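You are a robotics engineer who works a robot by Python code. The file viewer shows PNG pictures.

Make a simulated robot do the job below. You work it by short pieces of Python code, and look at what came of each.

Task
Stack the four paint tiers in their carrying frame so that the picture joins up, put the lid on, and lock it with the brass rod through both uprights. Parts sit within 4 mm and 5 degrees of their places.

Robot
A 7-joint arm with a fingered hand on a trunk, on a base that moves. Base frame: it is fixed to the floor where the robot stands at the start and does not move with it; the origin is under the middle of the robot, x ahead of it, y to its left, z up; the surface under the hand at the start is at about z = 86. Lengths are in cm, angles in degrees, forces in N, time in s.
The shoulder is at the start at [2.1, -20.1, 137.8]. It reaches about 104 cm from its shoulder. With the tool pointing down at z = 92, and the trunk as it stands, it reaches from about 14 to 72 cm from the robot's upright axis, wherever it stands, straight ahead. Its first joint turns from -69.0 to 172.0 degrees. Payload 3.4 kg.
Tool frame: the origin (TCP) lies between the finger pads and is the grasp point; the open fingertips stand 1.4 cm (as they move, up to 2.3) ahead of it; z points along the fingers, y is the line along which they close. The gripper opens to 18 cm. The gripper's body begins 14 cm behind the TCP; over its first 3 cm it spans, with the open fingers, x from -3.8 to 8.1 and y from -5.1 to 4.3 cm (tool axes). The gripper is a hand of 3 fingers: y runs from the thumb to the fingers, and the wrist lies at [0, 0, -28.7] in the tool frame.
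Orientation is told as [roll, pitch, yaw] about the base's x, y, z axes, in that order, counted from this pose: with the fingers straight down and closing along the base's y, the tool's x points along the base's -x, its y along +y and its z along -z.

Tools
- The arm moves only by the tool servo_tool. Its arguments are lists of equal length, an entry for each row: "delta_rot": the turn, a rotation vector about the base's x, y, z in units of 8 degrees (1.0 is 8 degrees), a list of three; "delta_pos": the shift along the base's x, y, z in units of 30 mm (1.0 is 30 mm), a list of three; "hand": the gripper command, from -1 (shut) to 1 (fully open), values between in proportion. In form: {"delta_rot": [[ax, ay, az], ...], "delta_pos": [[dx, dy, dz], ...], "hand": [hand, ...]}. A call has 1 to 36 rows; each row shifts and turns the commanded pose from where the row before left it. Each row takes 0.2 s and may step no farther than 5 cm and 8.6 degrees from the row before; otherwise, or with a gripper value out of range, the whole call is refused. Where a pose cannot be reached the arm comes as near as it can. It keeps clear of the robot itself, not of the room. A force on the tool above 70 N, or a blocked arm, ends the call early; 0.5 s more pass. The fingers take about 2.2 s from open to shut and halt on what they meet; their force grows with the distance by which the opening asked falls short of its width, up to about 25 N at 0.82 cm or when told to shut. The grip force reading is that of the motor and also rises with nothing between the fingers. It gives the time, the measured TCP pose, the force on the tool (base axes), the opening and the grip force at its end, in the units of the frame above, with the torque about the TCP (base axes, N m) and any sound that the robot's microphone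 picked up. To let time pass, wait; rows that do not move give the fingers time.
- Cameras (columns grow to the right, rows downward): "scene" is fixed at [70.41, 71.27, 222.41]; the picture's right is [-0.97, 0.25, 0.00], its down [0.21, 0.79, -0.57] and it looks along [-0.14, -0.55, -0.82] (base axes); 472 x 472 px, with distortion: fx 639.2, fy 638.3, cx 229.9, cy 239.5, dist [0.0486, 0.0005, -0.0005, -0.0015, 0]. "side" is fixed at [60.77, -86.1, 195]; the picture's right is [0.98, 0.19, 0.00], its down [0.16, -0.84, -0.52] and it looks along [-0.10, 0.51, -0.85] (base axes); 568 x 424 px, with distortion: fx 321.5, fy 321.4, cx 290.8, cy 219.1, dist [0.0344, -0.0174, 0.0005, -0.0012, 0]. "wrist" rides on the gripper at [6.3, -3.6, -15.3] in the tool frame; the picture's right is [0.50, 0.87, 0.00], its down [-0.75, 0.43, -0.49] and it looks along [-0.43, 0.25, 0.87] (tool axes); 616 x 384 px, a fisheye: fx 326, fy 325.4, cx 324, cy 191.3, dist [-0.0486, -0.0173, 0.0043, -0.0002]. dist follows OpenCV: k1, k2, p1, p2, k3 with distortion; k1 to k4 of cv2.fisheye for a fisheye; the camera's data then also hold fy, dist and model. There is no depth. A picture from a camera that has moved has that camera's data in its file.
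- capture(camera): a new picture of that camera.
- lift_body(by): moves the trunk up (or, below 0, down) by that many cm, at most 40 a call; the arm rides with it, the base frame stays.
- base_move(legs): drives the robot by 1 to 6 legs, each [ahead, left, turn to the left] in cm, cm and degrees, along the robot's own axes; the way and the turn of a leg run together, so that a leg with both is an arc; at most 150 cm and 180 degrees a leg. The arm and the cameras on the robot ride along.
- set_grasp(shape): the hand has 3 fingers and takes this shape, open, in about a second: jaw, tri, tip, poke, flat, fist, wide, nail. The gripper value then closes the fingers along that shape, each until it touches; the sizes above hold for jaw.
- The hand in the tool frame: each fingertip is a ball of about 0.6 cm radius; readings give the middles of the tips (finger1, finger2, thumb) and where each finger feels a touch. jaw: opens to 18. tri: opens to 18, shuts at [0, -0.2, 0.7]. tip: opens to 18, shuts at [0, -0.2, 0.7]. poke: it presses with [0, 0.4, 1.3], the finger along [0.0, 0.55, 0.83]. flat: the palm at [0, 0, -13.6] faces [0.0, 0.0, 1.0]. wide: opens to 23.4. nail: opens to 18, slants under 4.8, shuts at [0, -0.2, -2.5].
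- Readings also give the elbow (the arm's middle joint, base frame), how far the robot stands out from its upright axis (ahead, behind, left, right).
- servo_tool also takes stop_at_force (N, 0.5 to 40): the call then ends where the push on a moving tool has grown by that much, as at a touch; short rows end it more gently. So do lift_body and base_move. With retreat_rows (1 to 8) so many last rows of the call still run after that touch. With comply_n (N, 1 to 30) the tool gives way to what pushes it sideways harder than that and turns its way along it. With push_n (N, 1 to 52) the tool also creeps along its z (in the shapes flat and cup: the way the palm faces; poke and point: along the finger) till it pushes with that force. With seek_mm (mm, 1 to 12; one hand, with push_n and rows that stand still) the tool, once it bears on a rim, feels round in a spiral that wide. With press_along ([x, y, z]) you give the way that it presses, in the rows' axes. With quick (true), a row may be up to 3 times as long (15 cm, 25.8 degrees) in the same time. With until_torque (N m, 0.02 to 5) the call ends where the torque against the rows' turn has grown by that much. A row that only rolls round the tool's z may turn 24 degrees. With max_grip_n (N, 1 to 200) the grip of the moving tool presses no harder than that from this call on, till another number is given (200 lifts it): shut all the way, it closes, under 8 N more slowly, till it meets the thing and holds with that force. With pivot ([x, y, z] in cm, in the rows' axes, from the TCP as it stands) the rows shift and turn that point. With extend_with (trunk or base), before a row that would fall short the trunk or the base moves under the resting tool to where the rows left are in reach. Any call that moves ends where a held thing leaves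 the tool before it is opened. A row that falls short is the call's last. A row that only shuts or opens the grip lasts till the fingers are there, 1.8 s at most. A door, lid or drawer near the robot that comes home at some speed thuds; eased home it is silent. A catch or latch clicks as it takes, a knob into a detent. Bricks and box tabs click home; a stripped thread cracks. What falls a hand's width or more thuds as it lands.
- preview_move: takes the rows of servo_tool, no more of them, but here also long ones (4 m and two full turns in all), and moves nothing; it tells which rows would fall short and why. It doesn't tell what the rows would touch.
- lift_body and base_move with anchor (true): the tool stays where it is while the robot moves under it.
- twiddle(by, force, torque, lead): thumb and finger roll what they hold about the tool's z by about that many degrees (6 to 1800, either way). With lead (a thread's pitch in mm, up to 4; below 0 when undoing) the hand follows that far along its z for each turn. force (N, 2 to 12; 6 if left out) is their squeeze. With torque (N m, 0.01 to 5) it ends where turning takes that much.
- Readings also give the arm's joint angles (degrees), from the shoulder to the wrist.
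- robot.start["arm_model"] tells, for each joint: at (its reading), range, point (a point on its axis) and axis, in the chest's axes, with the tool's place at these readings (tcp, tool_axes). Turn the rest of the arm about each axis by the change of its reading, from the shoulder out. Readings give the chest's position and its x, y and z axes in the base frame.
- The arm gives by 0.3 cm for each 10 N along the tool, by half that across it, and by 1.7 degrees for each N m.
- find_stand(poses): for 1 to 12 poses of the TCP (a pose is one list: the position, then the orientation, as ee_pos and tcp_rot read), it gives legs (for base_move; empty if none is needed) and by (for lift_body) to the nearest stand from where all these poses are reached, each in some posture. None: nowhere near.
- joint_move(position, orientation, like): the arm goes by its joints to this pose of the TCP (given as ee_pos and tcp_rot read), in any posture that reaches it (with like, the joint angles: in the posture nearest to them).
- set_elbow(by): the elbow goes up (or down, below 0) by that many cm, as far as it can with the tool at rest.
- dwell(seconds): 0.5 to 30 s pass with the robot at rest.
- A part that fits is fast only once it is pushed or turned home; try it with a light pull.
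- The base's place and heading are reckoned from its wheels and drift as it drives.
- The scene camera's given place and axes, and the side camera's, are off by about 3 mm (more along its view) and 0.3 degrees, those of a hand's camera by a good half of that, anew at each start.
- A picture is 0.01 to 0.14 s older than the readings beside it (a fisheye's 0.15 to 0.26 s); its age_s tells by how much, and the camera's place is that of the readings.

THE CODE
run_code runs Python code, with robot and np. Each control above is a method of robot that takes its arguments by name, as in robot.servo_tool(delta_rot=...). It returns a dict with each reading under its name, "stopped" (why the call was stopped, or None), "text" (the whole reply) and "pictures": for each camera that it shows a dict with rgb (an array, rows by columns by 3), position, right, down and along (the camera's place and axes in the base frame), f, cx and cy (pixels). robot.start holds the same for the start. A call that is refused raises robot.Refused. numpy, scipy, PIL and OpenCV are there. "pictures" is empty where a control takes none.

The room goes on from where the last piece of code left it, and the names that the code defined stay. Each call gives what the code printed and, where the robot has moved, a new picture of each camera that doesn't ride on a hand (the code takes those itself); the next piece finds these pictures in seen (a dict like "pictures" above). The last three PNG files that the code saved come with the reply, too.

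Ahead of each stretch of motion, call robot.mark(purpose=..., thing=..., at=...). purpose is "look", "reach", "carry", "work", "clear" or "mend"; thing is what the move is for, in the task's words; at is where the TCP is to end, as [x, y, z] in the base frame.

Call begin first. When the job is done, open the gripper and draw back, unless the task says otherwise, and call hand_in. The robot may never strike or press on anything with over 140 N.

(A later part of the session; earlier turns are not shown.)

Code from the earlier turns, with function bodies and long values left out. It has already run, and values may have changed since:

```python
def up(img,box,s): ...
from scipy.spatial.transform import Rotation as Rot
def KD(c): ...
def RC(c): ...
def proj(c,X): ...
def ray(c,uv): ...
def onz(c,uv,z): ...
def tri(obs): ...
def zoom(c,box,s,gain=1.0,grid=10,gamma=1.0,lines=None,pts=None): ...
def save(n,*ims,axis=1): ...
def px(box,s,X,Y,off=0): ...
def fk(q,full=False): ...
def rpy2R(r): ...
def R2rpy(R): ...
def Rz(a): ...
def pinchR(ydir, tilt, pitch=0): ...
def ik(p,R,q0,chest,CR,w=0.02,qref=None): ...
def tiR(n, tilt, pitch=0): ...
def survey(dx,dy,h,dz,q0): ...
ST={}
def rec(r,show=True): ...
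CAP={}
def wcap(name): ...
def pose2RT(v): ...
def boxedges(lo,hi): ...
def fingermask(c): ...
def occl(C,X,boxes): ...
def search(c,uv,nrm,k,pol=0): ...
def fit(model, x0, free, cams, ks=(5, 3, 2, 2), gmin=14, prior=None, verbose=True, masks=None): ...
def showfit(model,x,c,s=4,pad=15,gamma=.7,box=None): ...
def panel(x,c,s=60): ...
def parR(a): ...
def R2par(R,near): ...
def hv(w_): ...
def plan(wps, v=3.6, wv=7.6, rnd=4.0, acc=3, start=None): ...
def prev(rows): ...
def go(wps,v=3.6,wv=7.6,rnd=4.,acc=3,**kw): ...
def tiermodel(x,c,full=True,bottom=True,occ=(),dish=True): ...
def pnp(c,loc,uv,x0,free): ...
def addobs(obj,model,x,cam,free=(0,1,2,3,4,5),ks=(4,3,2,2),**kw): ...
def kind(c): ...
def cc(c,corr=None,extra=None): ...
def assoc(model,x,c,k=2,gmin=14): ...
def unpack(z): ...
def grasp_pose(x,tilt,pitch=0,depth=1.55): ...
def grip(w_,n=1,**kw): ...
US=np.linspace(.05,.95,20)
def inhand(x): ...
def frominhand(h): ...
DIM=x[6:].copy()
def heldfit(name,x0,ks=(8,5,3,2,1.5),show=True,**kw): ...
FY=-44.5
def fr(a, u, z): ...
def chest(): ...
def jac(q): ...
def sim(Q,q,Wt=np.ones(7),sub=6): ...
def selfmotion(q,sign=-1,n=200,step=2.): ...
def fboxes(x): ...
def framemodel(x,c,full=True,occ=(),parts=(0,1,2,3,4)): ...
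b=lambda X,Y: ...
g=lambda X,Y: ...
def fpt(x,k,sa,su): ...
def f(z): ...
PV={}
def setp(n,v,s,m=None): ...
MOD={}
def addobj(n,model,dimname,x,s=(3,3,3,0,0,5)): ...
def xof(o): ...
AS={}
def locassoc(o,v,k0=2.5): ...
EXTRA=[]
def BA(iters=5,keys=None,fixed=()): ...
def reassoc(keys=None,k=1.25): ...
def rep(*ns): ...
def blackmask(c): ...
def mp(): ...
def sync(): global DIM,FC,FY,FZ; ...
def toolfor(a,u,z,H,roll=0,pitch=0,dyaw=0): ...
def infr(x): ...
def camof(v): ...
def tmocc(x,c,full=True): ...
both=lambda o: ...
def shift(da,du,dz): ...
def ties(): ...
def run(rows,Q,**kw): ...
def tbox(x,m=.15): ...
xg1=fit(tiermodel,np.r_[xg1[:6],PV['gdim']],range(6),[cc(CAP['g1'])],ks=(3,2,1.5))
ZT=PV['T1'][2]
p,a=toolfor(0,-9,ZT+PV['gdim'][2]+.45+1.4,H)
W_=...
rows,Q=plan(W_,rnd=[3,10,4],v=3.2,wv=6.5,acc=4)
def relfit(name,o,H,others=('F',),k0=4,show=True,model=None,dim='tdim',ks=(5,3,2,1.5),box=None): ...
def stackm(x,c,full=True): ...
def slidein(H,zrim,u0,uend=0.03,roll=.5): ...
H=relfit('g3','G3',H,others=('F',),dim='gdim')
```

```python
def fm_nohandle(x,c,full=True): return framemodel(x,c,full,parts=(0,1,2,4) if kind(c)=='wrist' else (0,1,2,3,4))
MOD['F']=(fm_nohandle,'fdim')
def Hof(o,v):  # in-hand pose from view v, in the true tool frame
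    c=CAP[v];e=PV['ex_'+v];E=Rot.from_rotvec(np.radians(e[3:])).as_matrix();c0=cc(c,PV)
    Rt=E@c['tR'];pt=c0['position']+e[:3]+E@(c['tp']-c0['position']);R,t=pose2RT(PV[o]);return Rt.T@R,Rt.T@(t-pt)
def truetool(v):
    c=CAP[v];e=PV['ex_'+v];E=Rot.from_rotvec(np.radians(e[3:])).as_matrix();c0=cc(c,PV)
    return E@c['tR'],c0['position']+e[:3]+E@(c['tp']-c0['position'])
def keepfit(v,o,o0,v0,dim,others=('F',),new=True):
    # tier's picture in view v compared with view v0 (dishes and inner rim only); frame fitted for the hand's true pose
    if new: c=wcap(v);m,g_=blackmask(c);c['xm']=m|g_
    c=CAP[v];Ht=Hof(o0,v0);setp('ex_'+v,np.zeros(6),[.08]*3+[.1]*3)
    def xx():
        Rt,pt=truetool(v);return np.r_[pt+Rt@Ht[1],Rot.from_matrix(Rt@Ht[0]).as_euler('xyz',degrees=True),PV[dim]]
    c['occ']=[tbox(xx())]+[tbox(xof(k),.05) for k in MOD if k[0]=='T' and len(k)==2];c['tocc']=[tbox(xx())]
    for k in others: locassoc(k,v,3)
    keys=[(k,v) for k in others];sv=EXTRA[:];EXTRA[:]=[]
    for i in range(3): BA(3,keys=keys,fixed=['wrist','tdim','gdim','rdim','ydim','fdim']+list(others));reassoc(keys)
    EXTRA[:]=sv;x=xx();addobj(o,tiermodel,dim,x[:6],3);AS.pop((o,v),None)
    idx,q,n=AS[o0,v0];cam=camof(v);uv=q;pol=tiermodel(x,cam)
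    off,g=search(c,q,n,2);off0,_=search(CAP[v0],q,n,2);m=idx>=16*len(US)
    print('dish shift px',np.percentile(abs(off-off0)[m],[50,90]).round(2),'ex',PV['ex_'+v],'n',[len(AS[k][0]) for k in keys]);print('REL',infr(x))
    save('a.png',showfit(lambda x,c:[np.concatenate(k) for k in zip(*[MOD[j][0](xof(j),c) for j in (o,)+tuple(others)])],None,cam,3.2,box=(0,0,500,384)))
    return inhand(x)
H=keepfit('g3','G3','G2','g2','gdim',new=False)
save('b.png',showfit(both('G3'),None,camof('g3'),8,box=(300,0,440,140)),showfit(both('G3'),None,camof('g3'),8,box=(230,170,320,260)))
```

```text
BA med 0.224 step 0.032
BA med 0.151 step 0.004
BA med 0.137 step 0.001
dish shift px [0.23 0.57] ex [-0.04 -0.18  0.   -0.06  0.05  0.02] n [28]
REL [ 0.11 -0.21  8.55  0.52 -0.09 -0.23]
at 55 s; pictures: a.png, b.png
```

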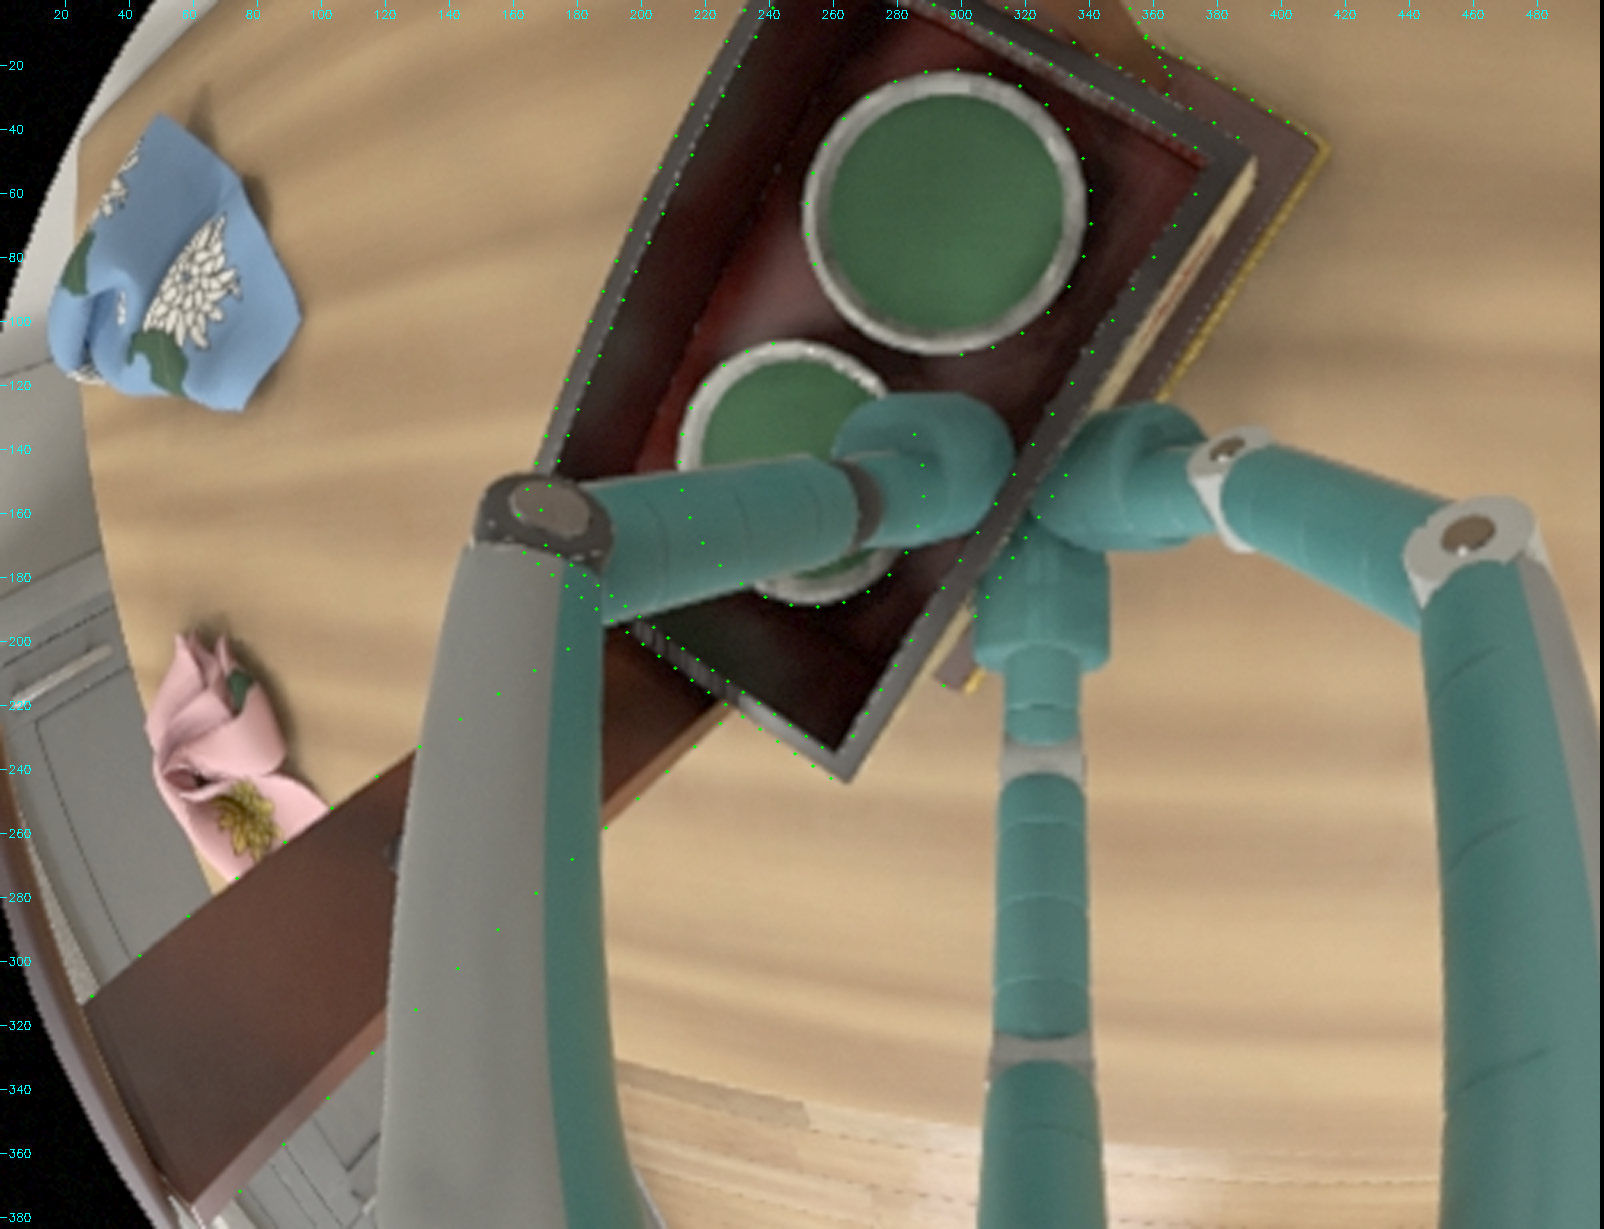

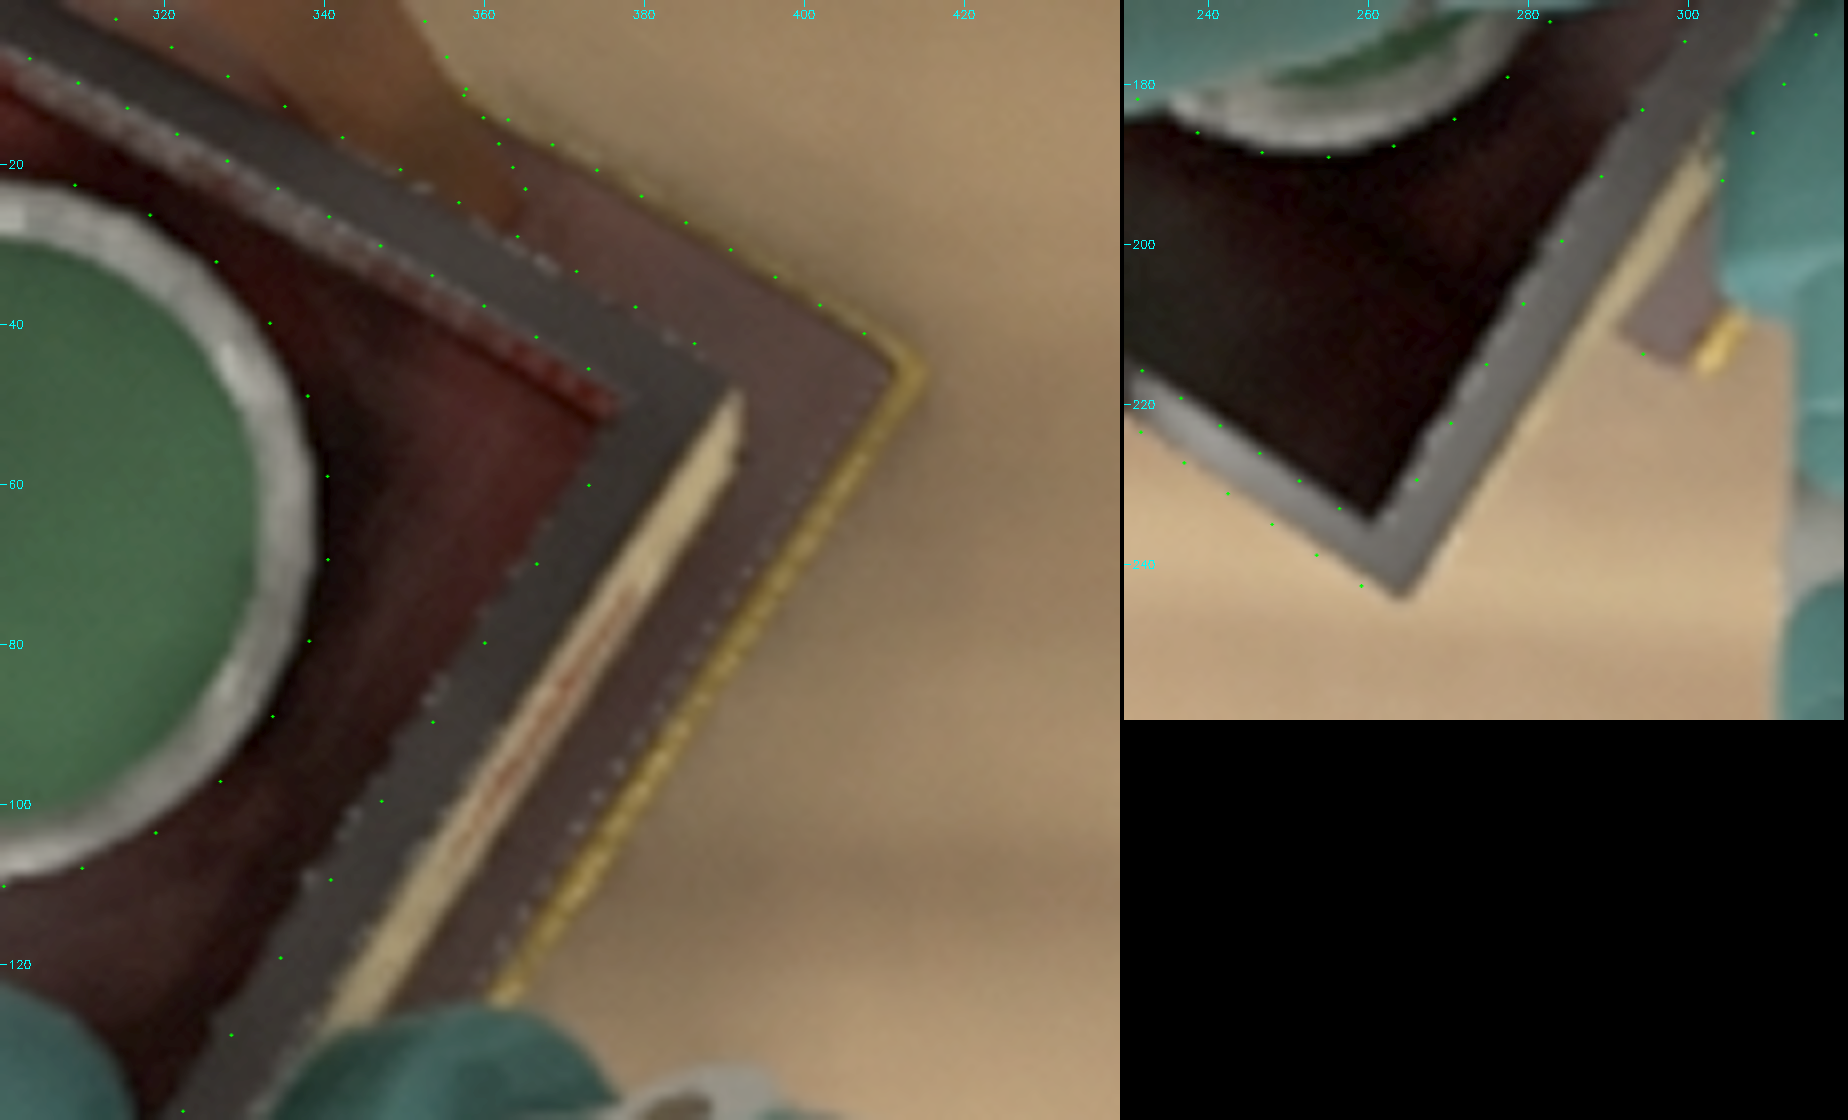

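```python
def fm_nohandle(x,c,full=True):
    o=framemodel(x,c,full,parts=(0,1,2,4) if kind(c)=='wrist' else (0,1,2,3,4))
    if full and kind(c)=='wrist':
        R,t=pose2RT(x);C=(c['position']-t)@R;n=len(US)
        if -8<C[1]<-x[7]/2 and abs(C[0])<12:
            o[2][n:2*n]=~occl(c['position'],o[0][n:2*n],c.get('occ',[]))
    return o
MOD['F']=(fm_nohandle,'fdim')
print(boxedges([-1,-1,-1],[1,1,0])[1])
def Hcam(o,v):
    c=camof(v);R,t=pose2RT(PV[o]);return RC(c)@R,RC(c)@(t-c['position'])
def keepfit(v,o,o0,v0,dim,others=('F',),new=True,model=None,box=None):
    if new: c=wcap(v);m,g_=blackmask(c);c['xm']=m|g_
    model=model or tiermodel;box=box or tbox
    c=CAP[v];Hc=Hcam(o0,v0);setp('ex_'+v,np.zeros(6),[.08]*3+[.1]*3)
    def xx():
        k=camof(v);return np.r_[k['position']+RC(k).T@Hc[1],Rot.from_matrix(RC(k).T@Hc[0]).as_euler('xyz',degrees=True),PV[dim]]
    c['occ']=[box(xx())]+[tbox(xof(k),.05) for k in MOD if k[0]=='T' and len(k)==2];c['tocc']=[box(xx())]
    for k in others: locassoc(k,v,3)
    keys=[(k,v) for k in others];sv=EXTRA[:];EXTRA[:]=[]
    for i in range(3): BA(3,keys=keys,fixed=['wrist','tdim','gdim','rdim','ydim','fdim']+list(others));reassoc(keys)
    EXTRA[:]=sv;x=xx();addobj(o,model,dim,x[:6],3);AS.pop((o,v),None)
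    idx,q,n=AS[o0,v0];cam=camof(v)
    off,g=search(c,q,n,3);off0,_=search(CAP[v0],q,n,3);m=idx>=(16*len(US) if model is tiermodel else 0)
    print('shift in hand px',np.percentile(abs(off-off0)[m],[50,90]).round(2),'ex',PV['ex_'+v],'n',[len(AS[k][0]) for k in keys]);print('REL',infr(x))
    save('a.png',showfit(lambda x,c:[np.concatenate(k) for k in zip(*[MOD[j][0](xof(j),c) for j in (o,)+tuple(others)])],None,cam,3.2,box=(0,0,500,384)))
    return inhand(x)
H=keepfit('g3','G3','G2','g2','gdim',new=False)
save('b.png',showfit(both('G3'),None,camof('g3'),8,box=(300,0,440,140)),showfit(both('G3'),None,camof('g3'),8,box=(230,170,320,260)))
```

```text
(array([-1., -1.,  0.]), array([ 1., -1.,  0.]), array([ 0., -1.,  0.]), array([0., 0., 1.]))
BA med 0.232 step 0.023
BA med 0.172 step 0.002
BA med 0.158 step 0.0
shift in hand px [0.23 0.57] ex [-0.04 -0.18  0.01 -0.05  0.04  0.03] n [36]
REL [ 0.06 -0.08  8.41  0.69  0.03 -0.2 ]
at 55 s; pictures: a.png, b.png
```

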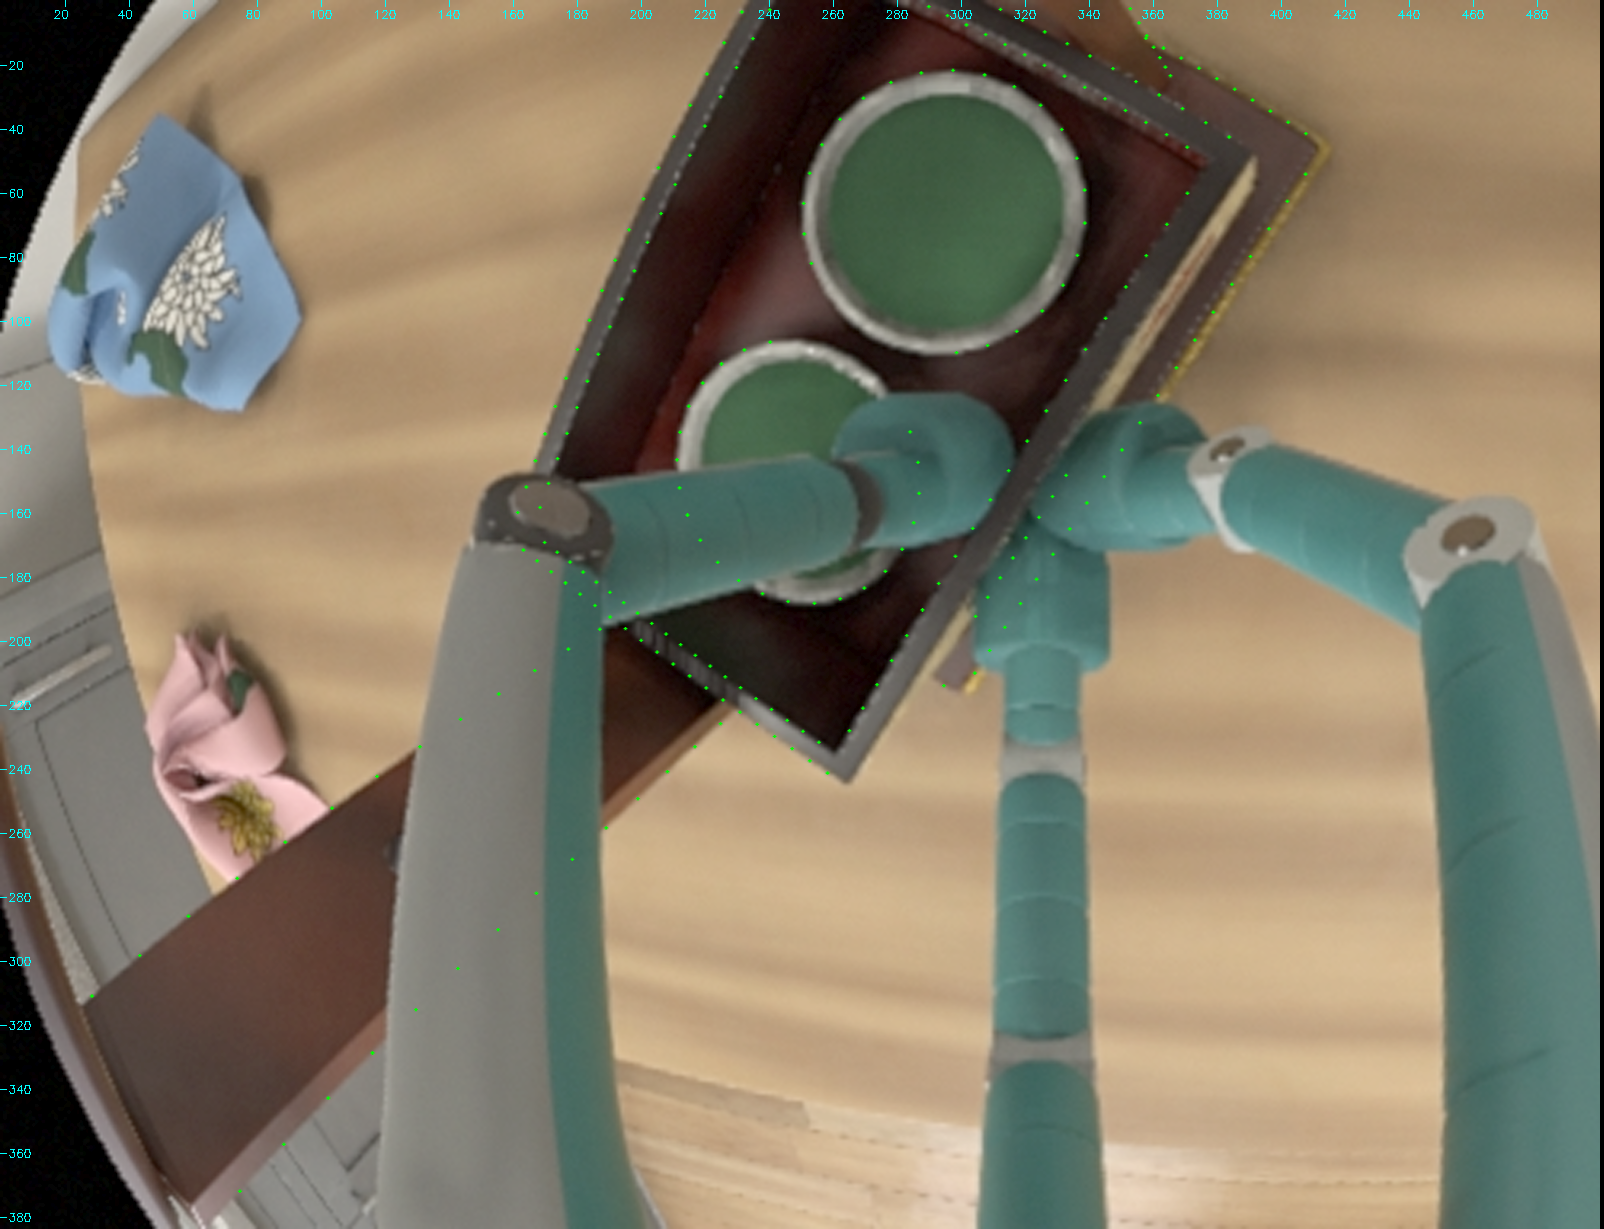

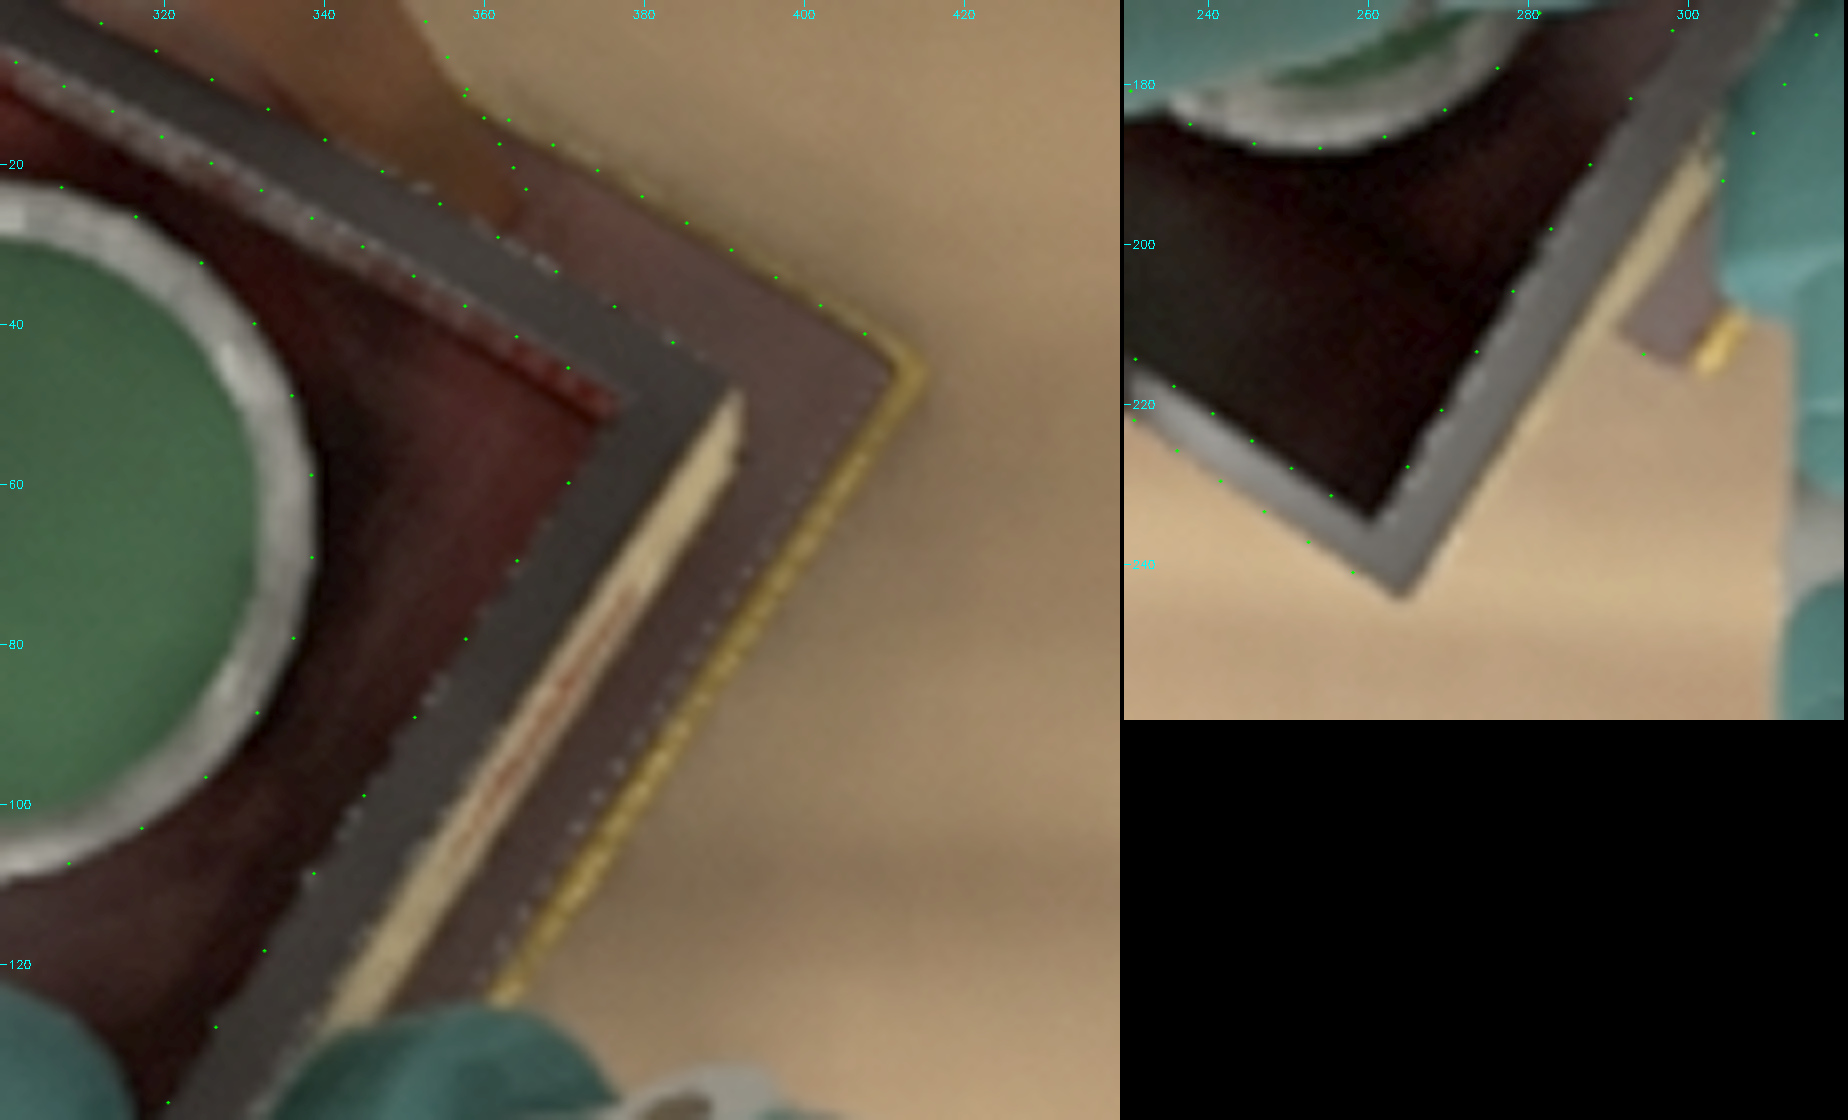

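```python
def lower(H,zseat,a=0,u=.03,roll=.3):
    p1,a1=toolfor(a,u,zseat+.7,H,roll=roll);p2=p1-[0,0,1.1];print(ST['p'],p1,a1)
    return go([(p1,a1,None),(p2,a1,None)],v=.18,acc=0,rnd=.05,stop_at_force=2.5)
r=lower(H,ZT+PV['gdim'][2])
H=keepfit('g4','G4','G2','g2','gdim')
```

```text
[66.41 21.24 95.19] [66.46 21.34 94.92] [225.91 -15.51   1.93]
t 57.6 stop stopped in row 8: the force on the tool changed by as much as was asked; the commanded pose now lies on the row's line, as far along as the tool got p [66.69, 21.37, 94.18] rpy [-15.5, 2.0, 135.7] F [-0.7, -0.7, 1.5] T [0.0, 0.04, 0.04] w 0.64 g 8.1
  tips [[0.43, 0.4, 0.66], [-0.37, 0.37, 0.68], [0.0, -1.06, 0.72]] q [82.0, -1.2, -78.1, 62.1, -110.7, 81.6, 15.8] elbow [46.35, -16.25, 119.96]
   {'touch': [None, None, [0.06, -0.71, 0.6]], "joints allow a turn about the tool's z of": [160.0, -180.0], 'stopped in row 8': "the force on the tool changed by as much as was asked; the commanded pose now lies on the row's line, as far along as the tool got"}
  err [0.23 0.03 0.36] [-0.21  0.01  0.07] meas-cmd [0. 0. 0.]
BA med 0.168 step 0.012
BA med 0.115 step 0.001
BA med 0.113 step 0.0
shift in hand px [1.11 2.6 ] ex [-0.16  0.09  0.    0.08  0.08  0.07] n [35]
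REL [-0.04  0.24  7.41  0.27 -0.05 -0.17]
at 58 s; pictures: scene, side, a.png
```

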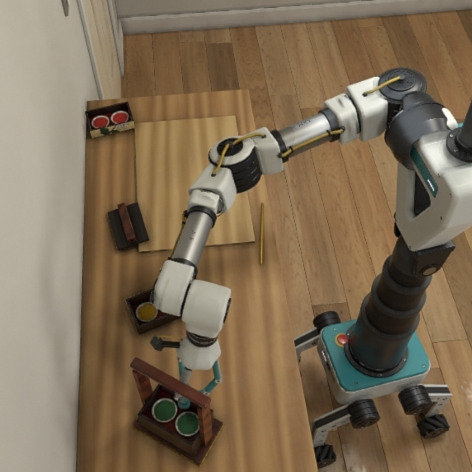

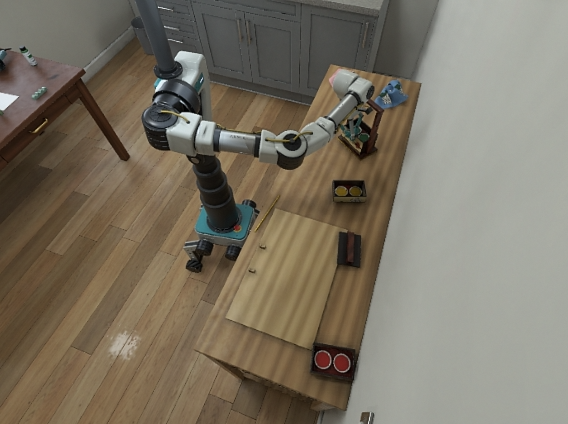

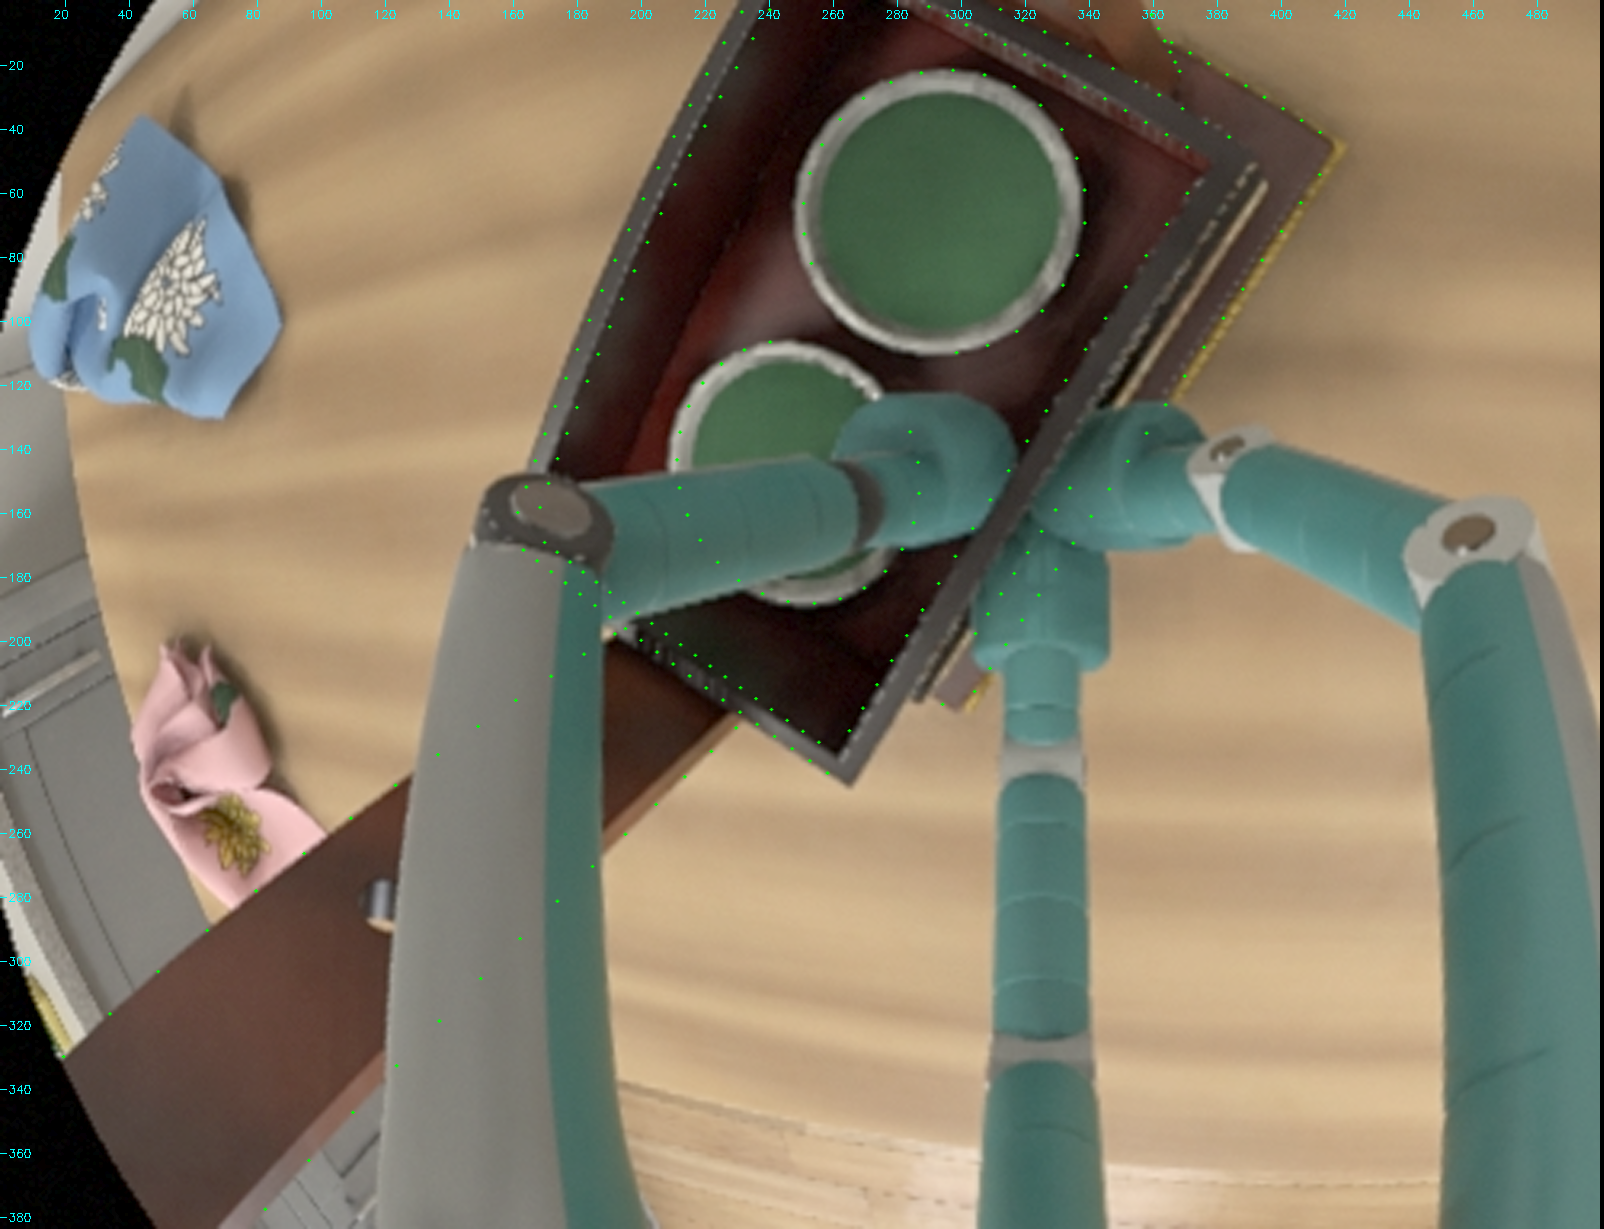

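```python
x=fit(tiermodel,xof('G4'),range(6),[camof('g4')],ks=(4,3,2,1.5));print(infr(x))
robot.mark(purpose='work',thing='green paint tier: seat its foot in the blue one',at=list(map(float,shift(0,-.23,0))))
r=go([(shift(0.02,-.23,0.0),None,None)],v=.08,acc=0)
r=grip(0,n=2)
H=keepfit('g5','G5','G2','g2','gdim')
x=fit(tiermodel,xof('G5'),range(6),[camof('g5')],ks=(4,3,2,1.5));print(infr(x))
```

```text
fit [ 69.76  24.32  95.04   4.39  -3.12 -46.27  12.9    8.42   3.76   2.89   2.6    2.31   0.47] n 105 med 0.3
[-0.25  0.04  7.71  4.39 -3.12 -1.85]
t 58.6 stop None p [66.56, 21.31, 94.09] rpy [-15.6, 2.0, 135.7] F [-0.2, 1.1, -0.5] T [-0.03, 0.05, -0.01] w 0.64 g 7.7
  tips [[0.43, 0.4, 0.66], [-0.38, 0.42, 0.63], [0.0, -1.06, 0.72]] q [82.0, -0.8, -78.1, 63.0, -110.7, 81.7, 16.2] elbow [46.25, -16.7, 119.88]
   {'touch': [None, None, [-0.04, -0.7, 0.55]], "joints allow a turn about the tool's z of": [160.0, -190.0]}
  err [ 0.02  0.12 -0.09] [ 0.  -0.1  0. ] meas-cmd [ 0.02  0.12 -0.09]
t 59.0 stop None p [66.55, 21.3, 94.09] rpy [-15.6, 2.0, 135.7] F [0.2, 0.1, -0.7] T [-0.03, 0.05, 0.0] w 0.64 g 8.0
  tips [[0.43, 0.4, 0.66], [-0.51, 0.38, 0.51], [0.0, -1.06, 0.72]] q [82.0, -0.7, -78.1, 63.1, -110.6, 81.7, 16.2] elbow [46.25, -16.7, 119.88]
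   {'mean force': [0.32, -0.03, -0.89], 'touch': [None, None, [0.08, -0.7, 0.6]], "joints allow a turn about the tool's z of": [160.0, -190.0]}
BA med 0.166 step 0.009
BA med 0.152 step 0.0
BA med 0.159 step 0.0
shift in hand px [0.83 1.34] ex [ 0.06  0.03  0.04 -0.01  0.04  0.  ] n [32]
REL [-0.02 -0.03  7.42  0.32 -0.05 -0.23]
fit [ 69.66  24.2   94.85   2.47  -2.2  -45.62  12.9    8.42   3.76   2.89   2.6    2.31   0.47] n 98 med 0.28
[-0.23 -0.11  7.51  2.47 -2.2  -1.2 ]
at 59 s; pictures: scene, side, a.png
```

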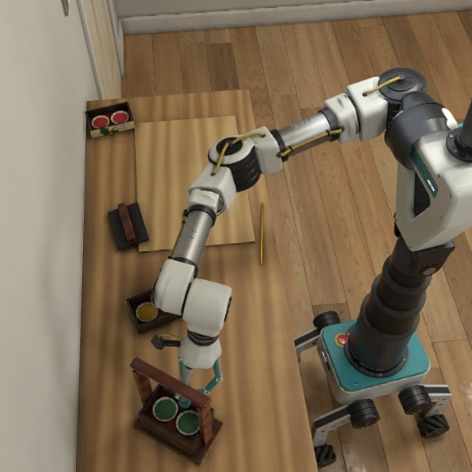

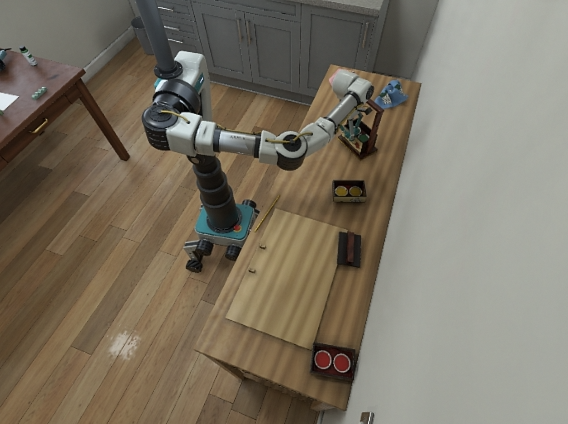

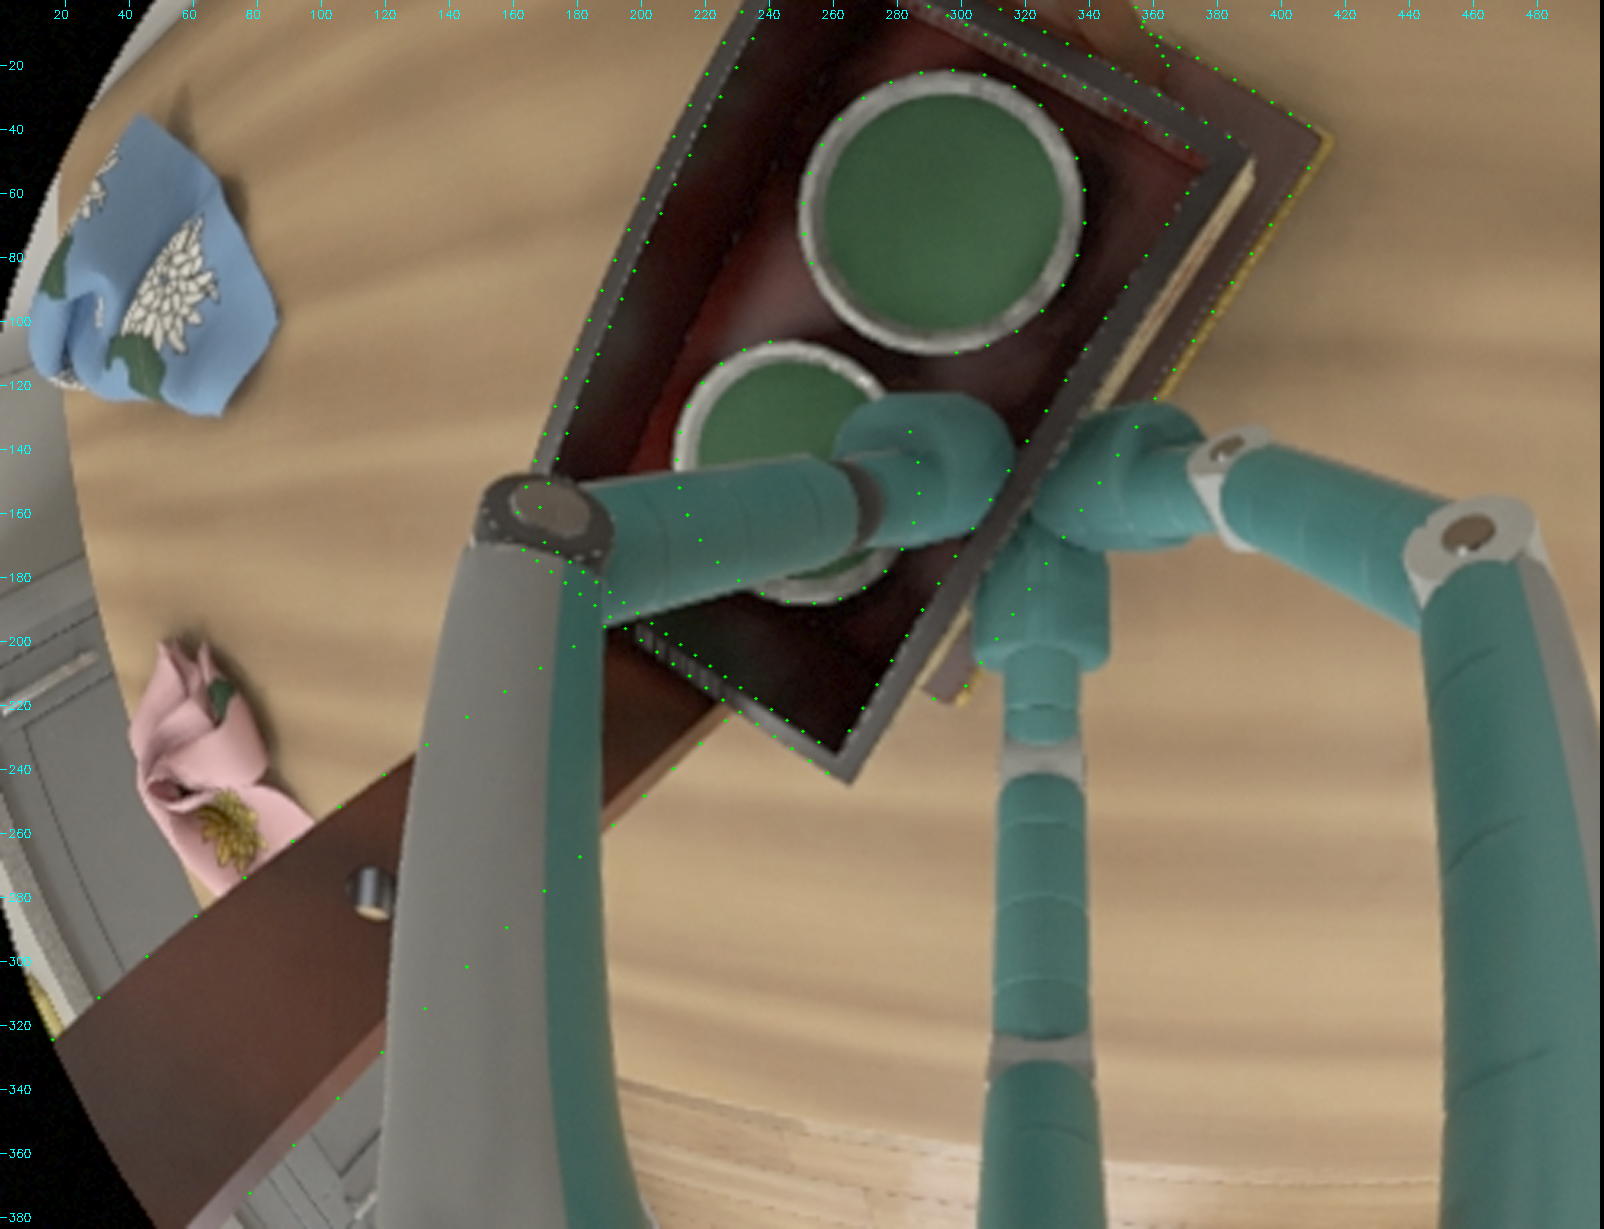

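```python
CAP['S5g']=dict(seen['scene'])
def tier_in(x,c,full=True):
    o=tiermodel(x,c,full)
    if full:
        n=len(US);R,t=pose2RT(x);L=(o[0]-t)@R;o[2][(L[:,0]>x[6]/2-x[12]-.01)&(L[:,0]<x[6]/2-.05)&(abs(L[:,2])<.01)]=False
    return o
for v,o in [('g2','G2'),('g3','G3'),('g4','G4'),('g5','G5')]:
    x=fit(tier_in,xof(o),range(6),[camof(v)],ks=(3,2,1.5),verbose=False);print(v,infr(x))
x=fit(tier_in,xof('T1'),range(6),[camof('b10')],ks=(3,2,1.5),verbose=False);print('b10',infr(x))
save('a.png',zoom(CAP['S5g'],(125,375,225,470),9,gamma=.5),zoom(CAP['S10'],(125,375,225,470),9,gamma=.5))
save('b.png',zoom(CAP['g4'],(330,20,430,130),8,gamma=.6),zoom(CAP['g5'],(330,20,430,130),8,gamma=.6))
```

```text
g2 [ 0.04 -9.23  9.37 -0.16  2.07  0.2 ]
g3 [ 0.06 -0.08  8.4   0.7   0.65  0.09]
g4 [-0.07  0.18  7.58  2.83  0.34  0.09]
g5 [-0.04 -0.04  7.49  1.32  0.5   0.18]
b10 [ 0.01  0.06  3.66 -0.16  0.28  0.03]
at 59 s; pictures: a.png, b.png
```

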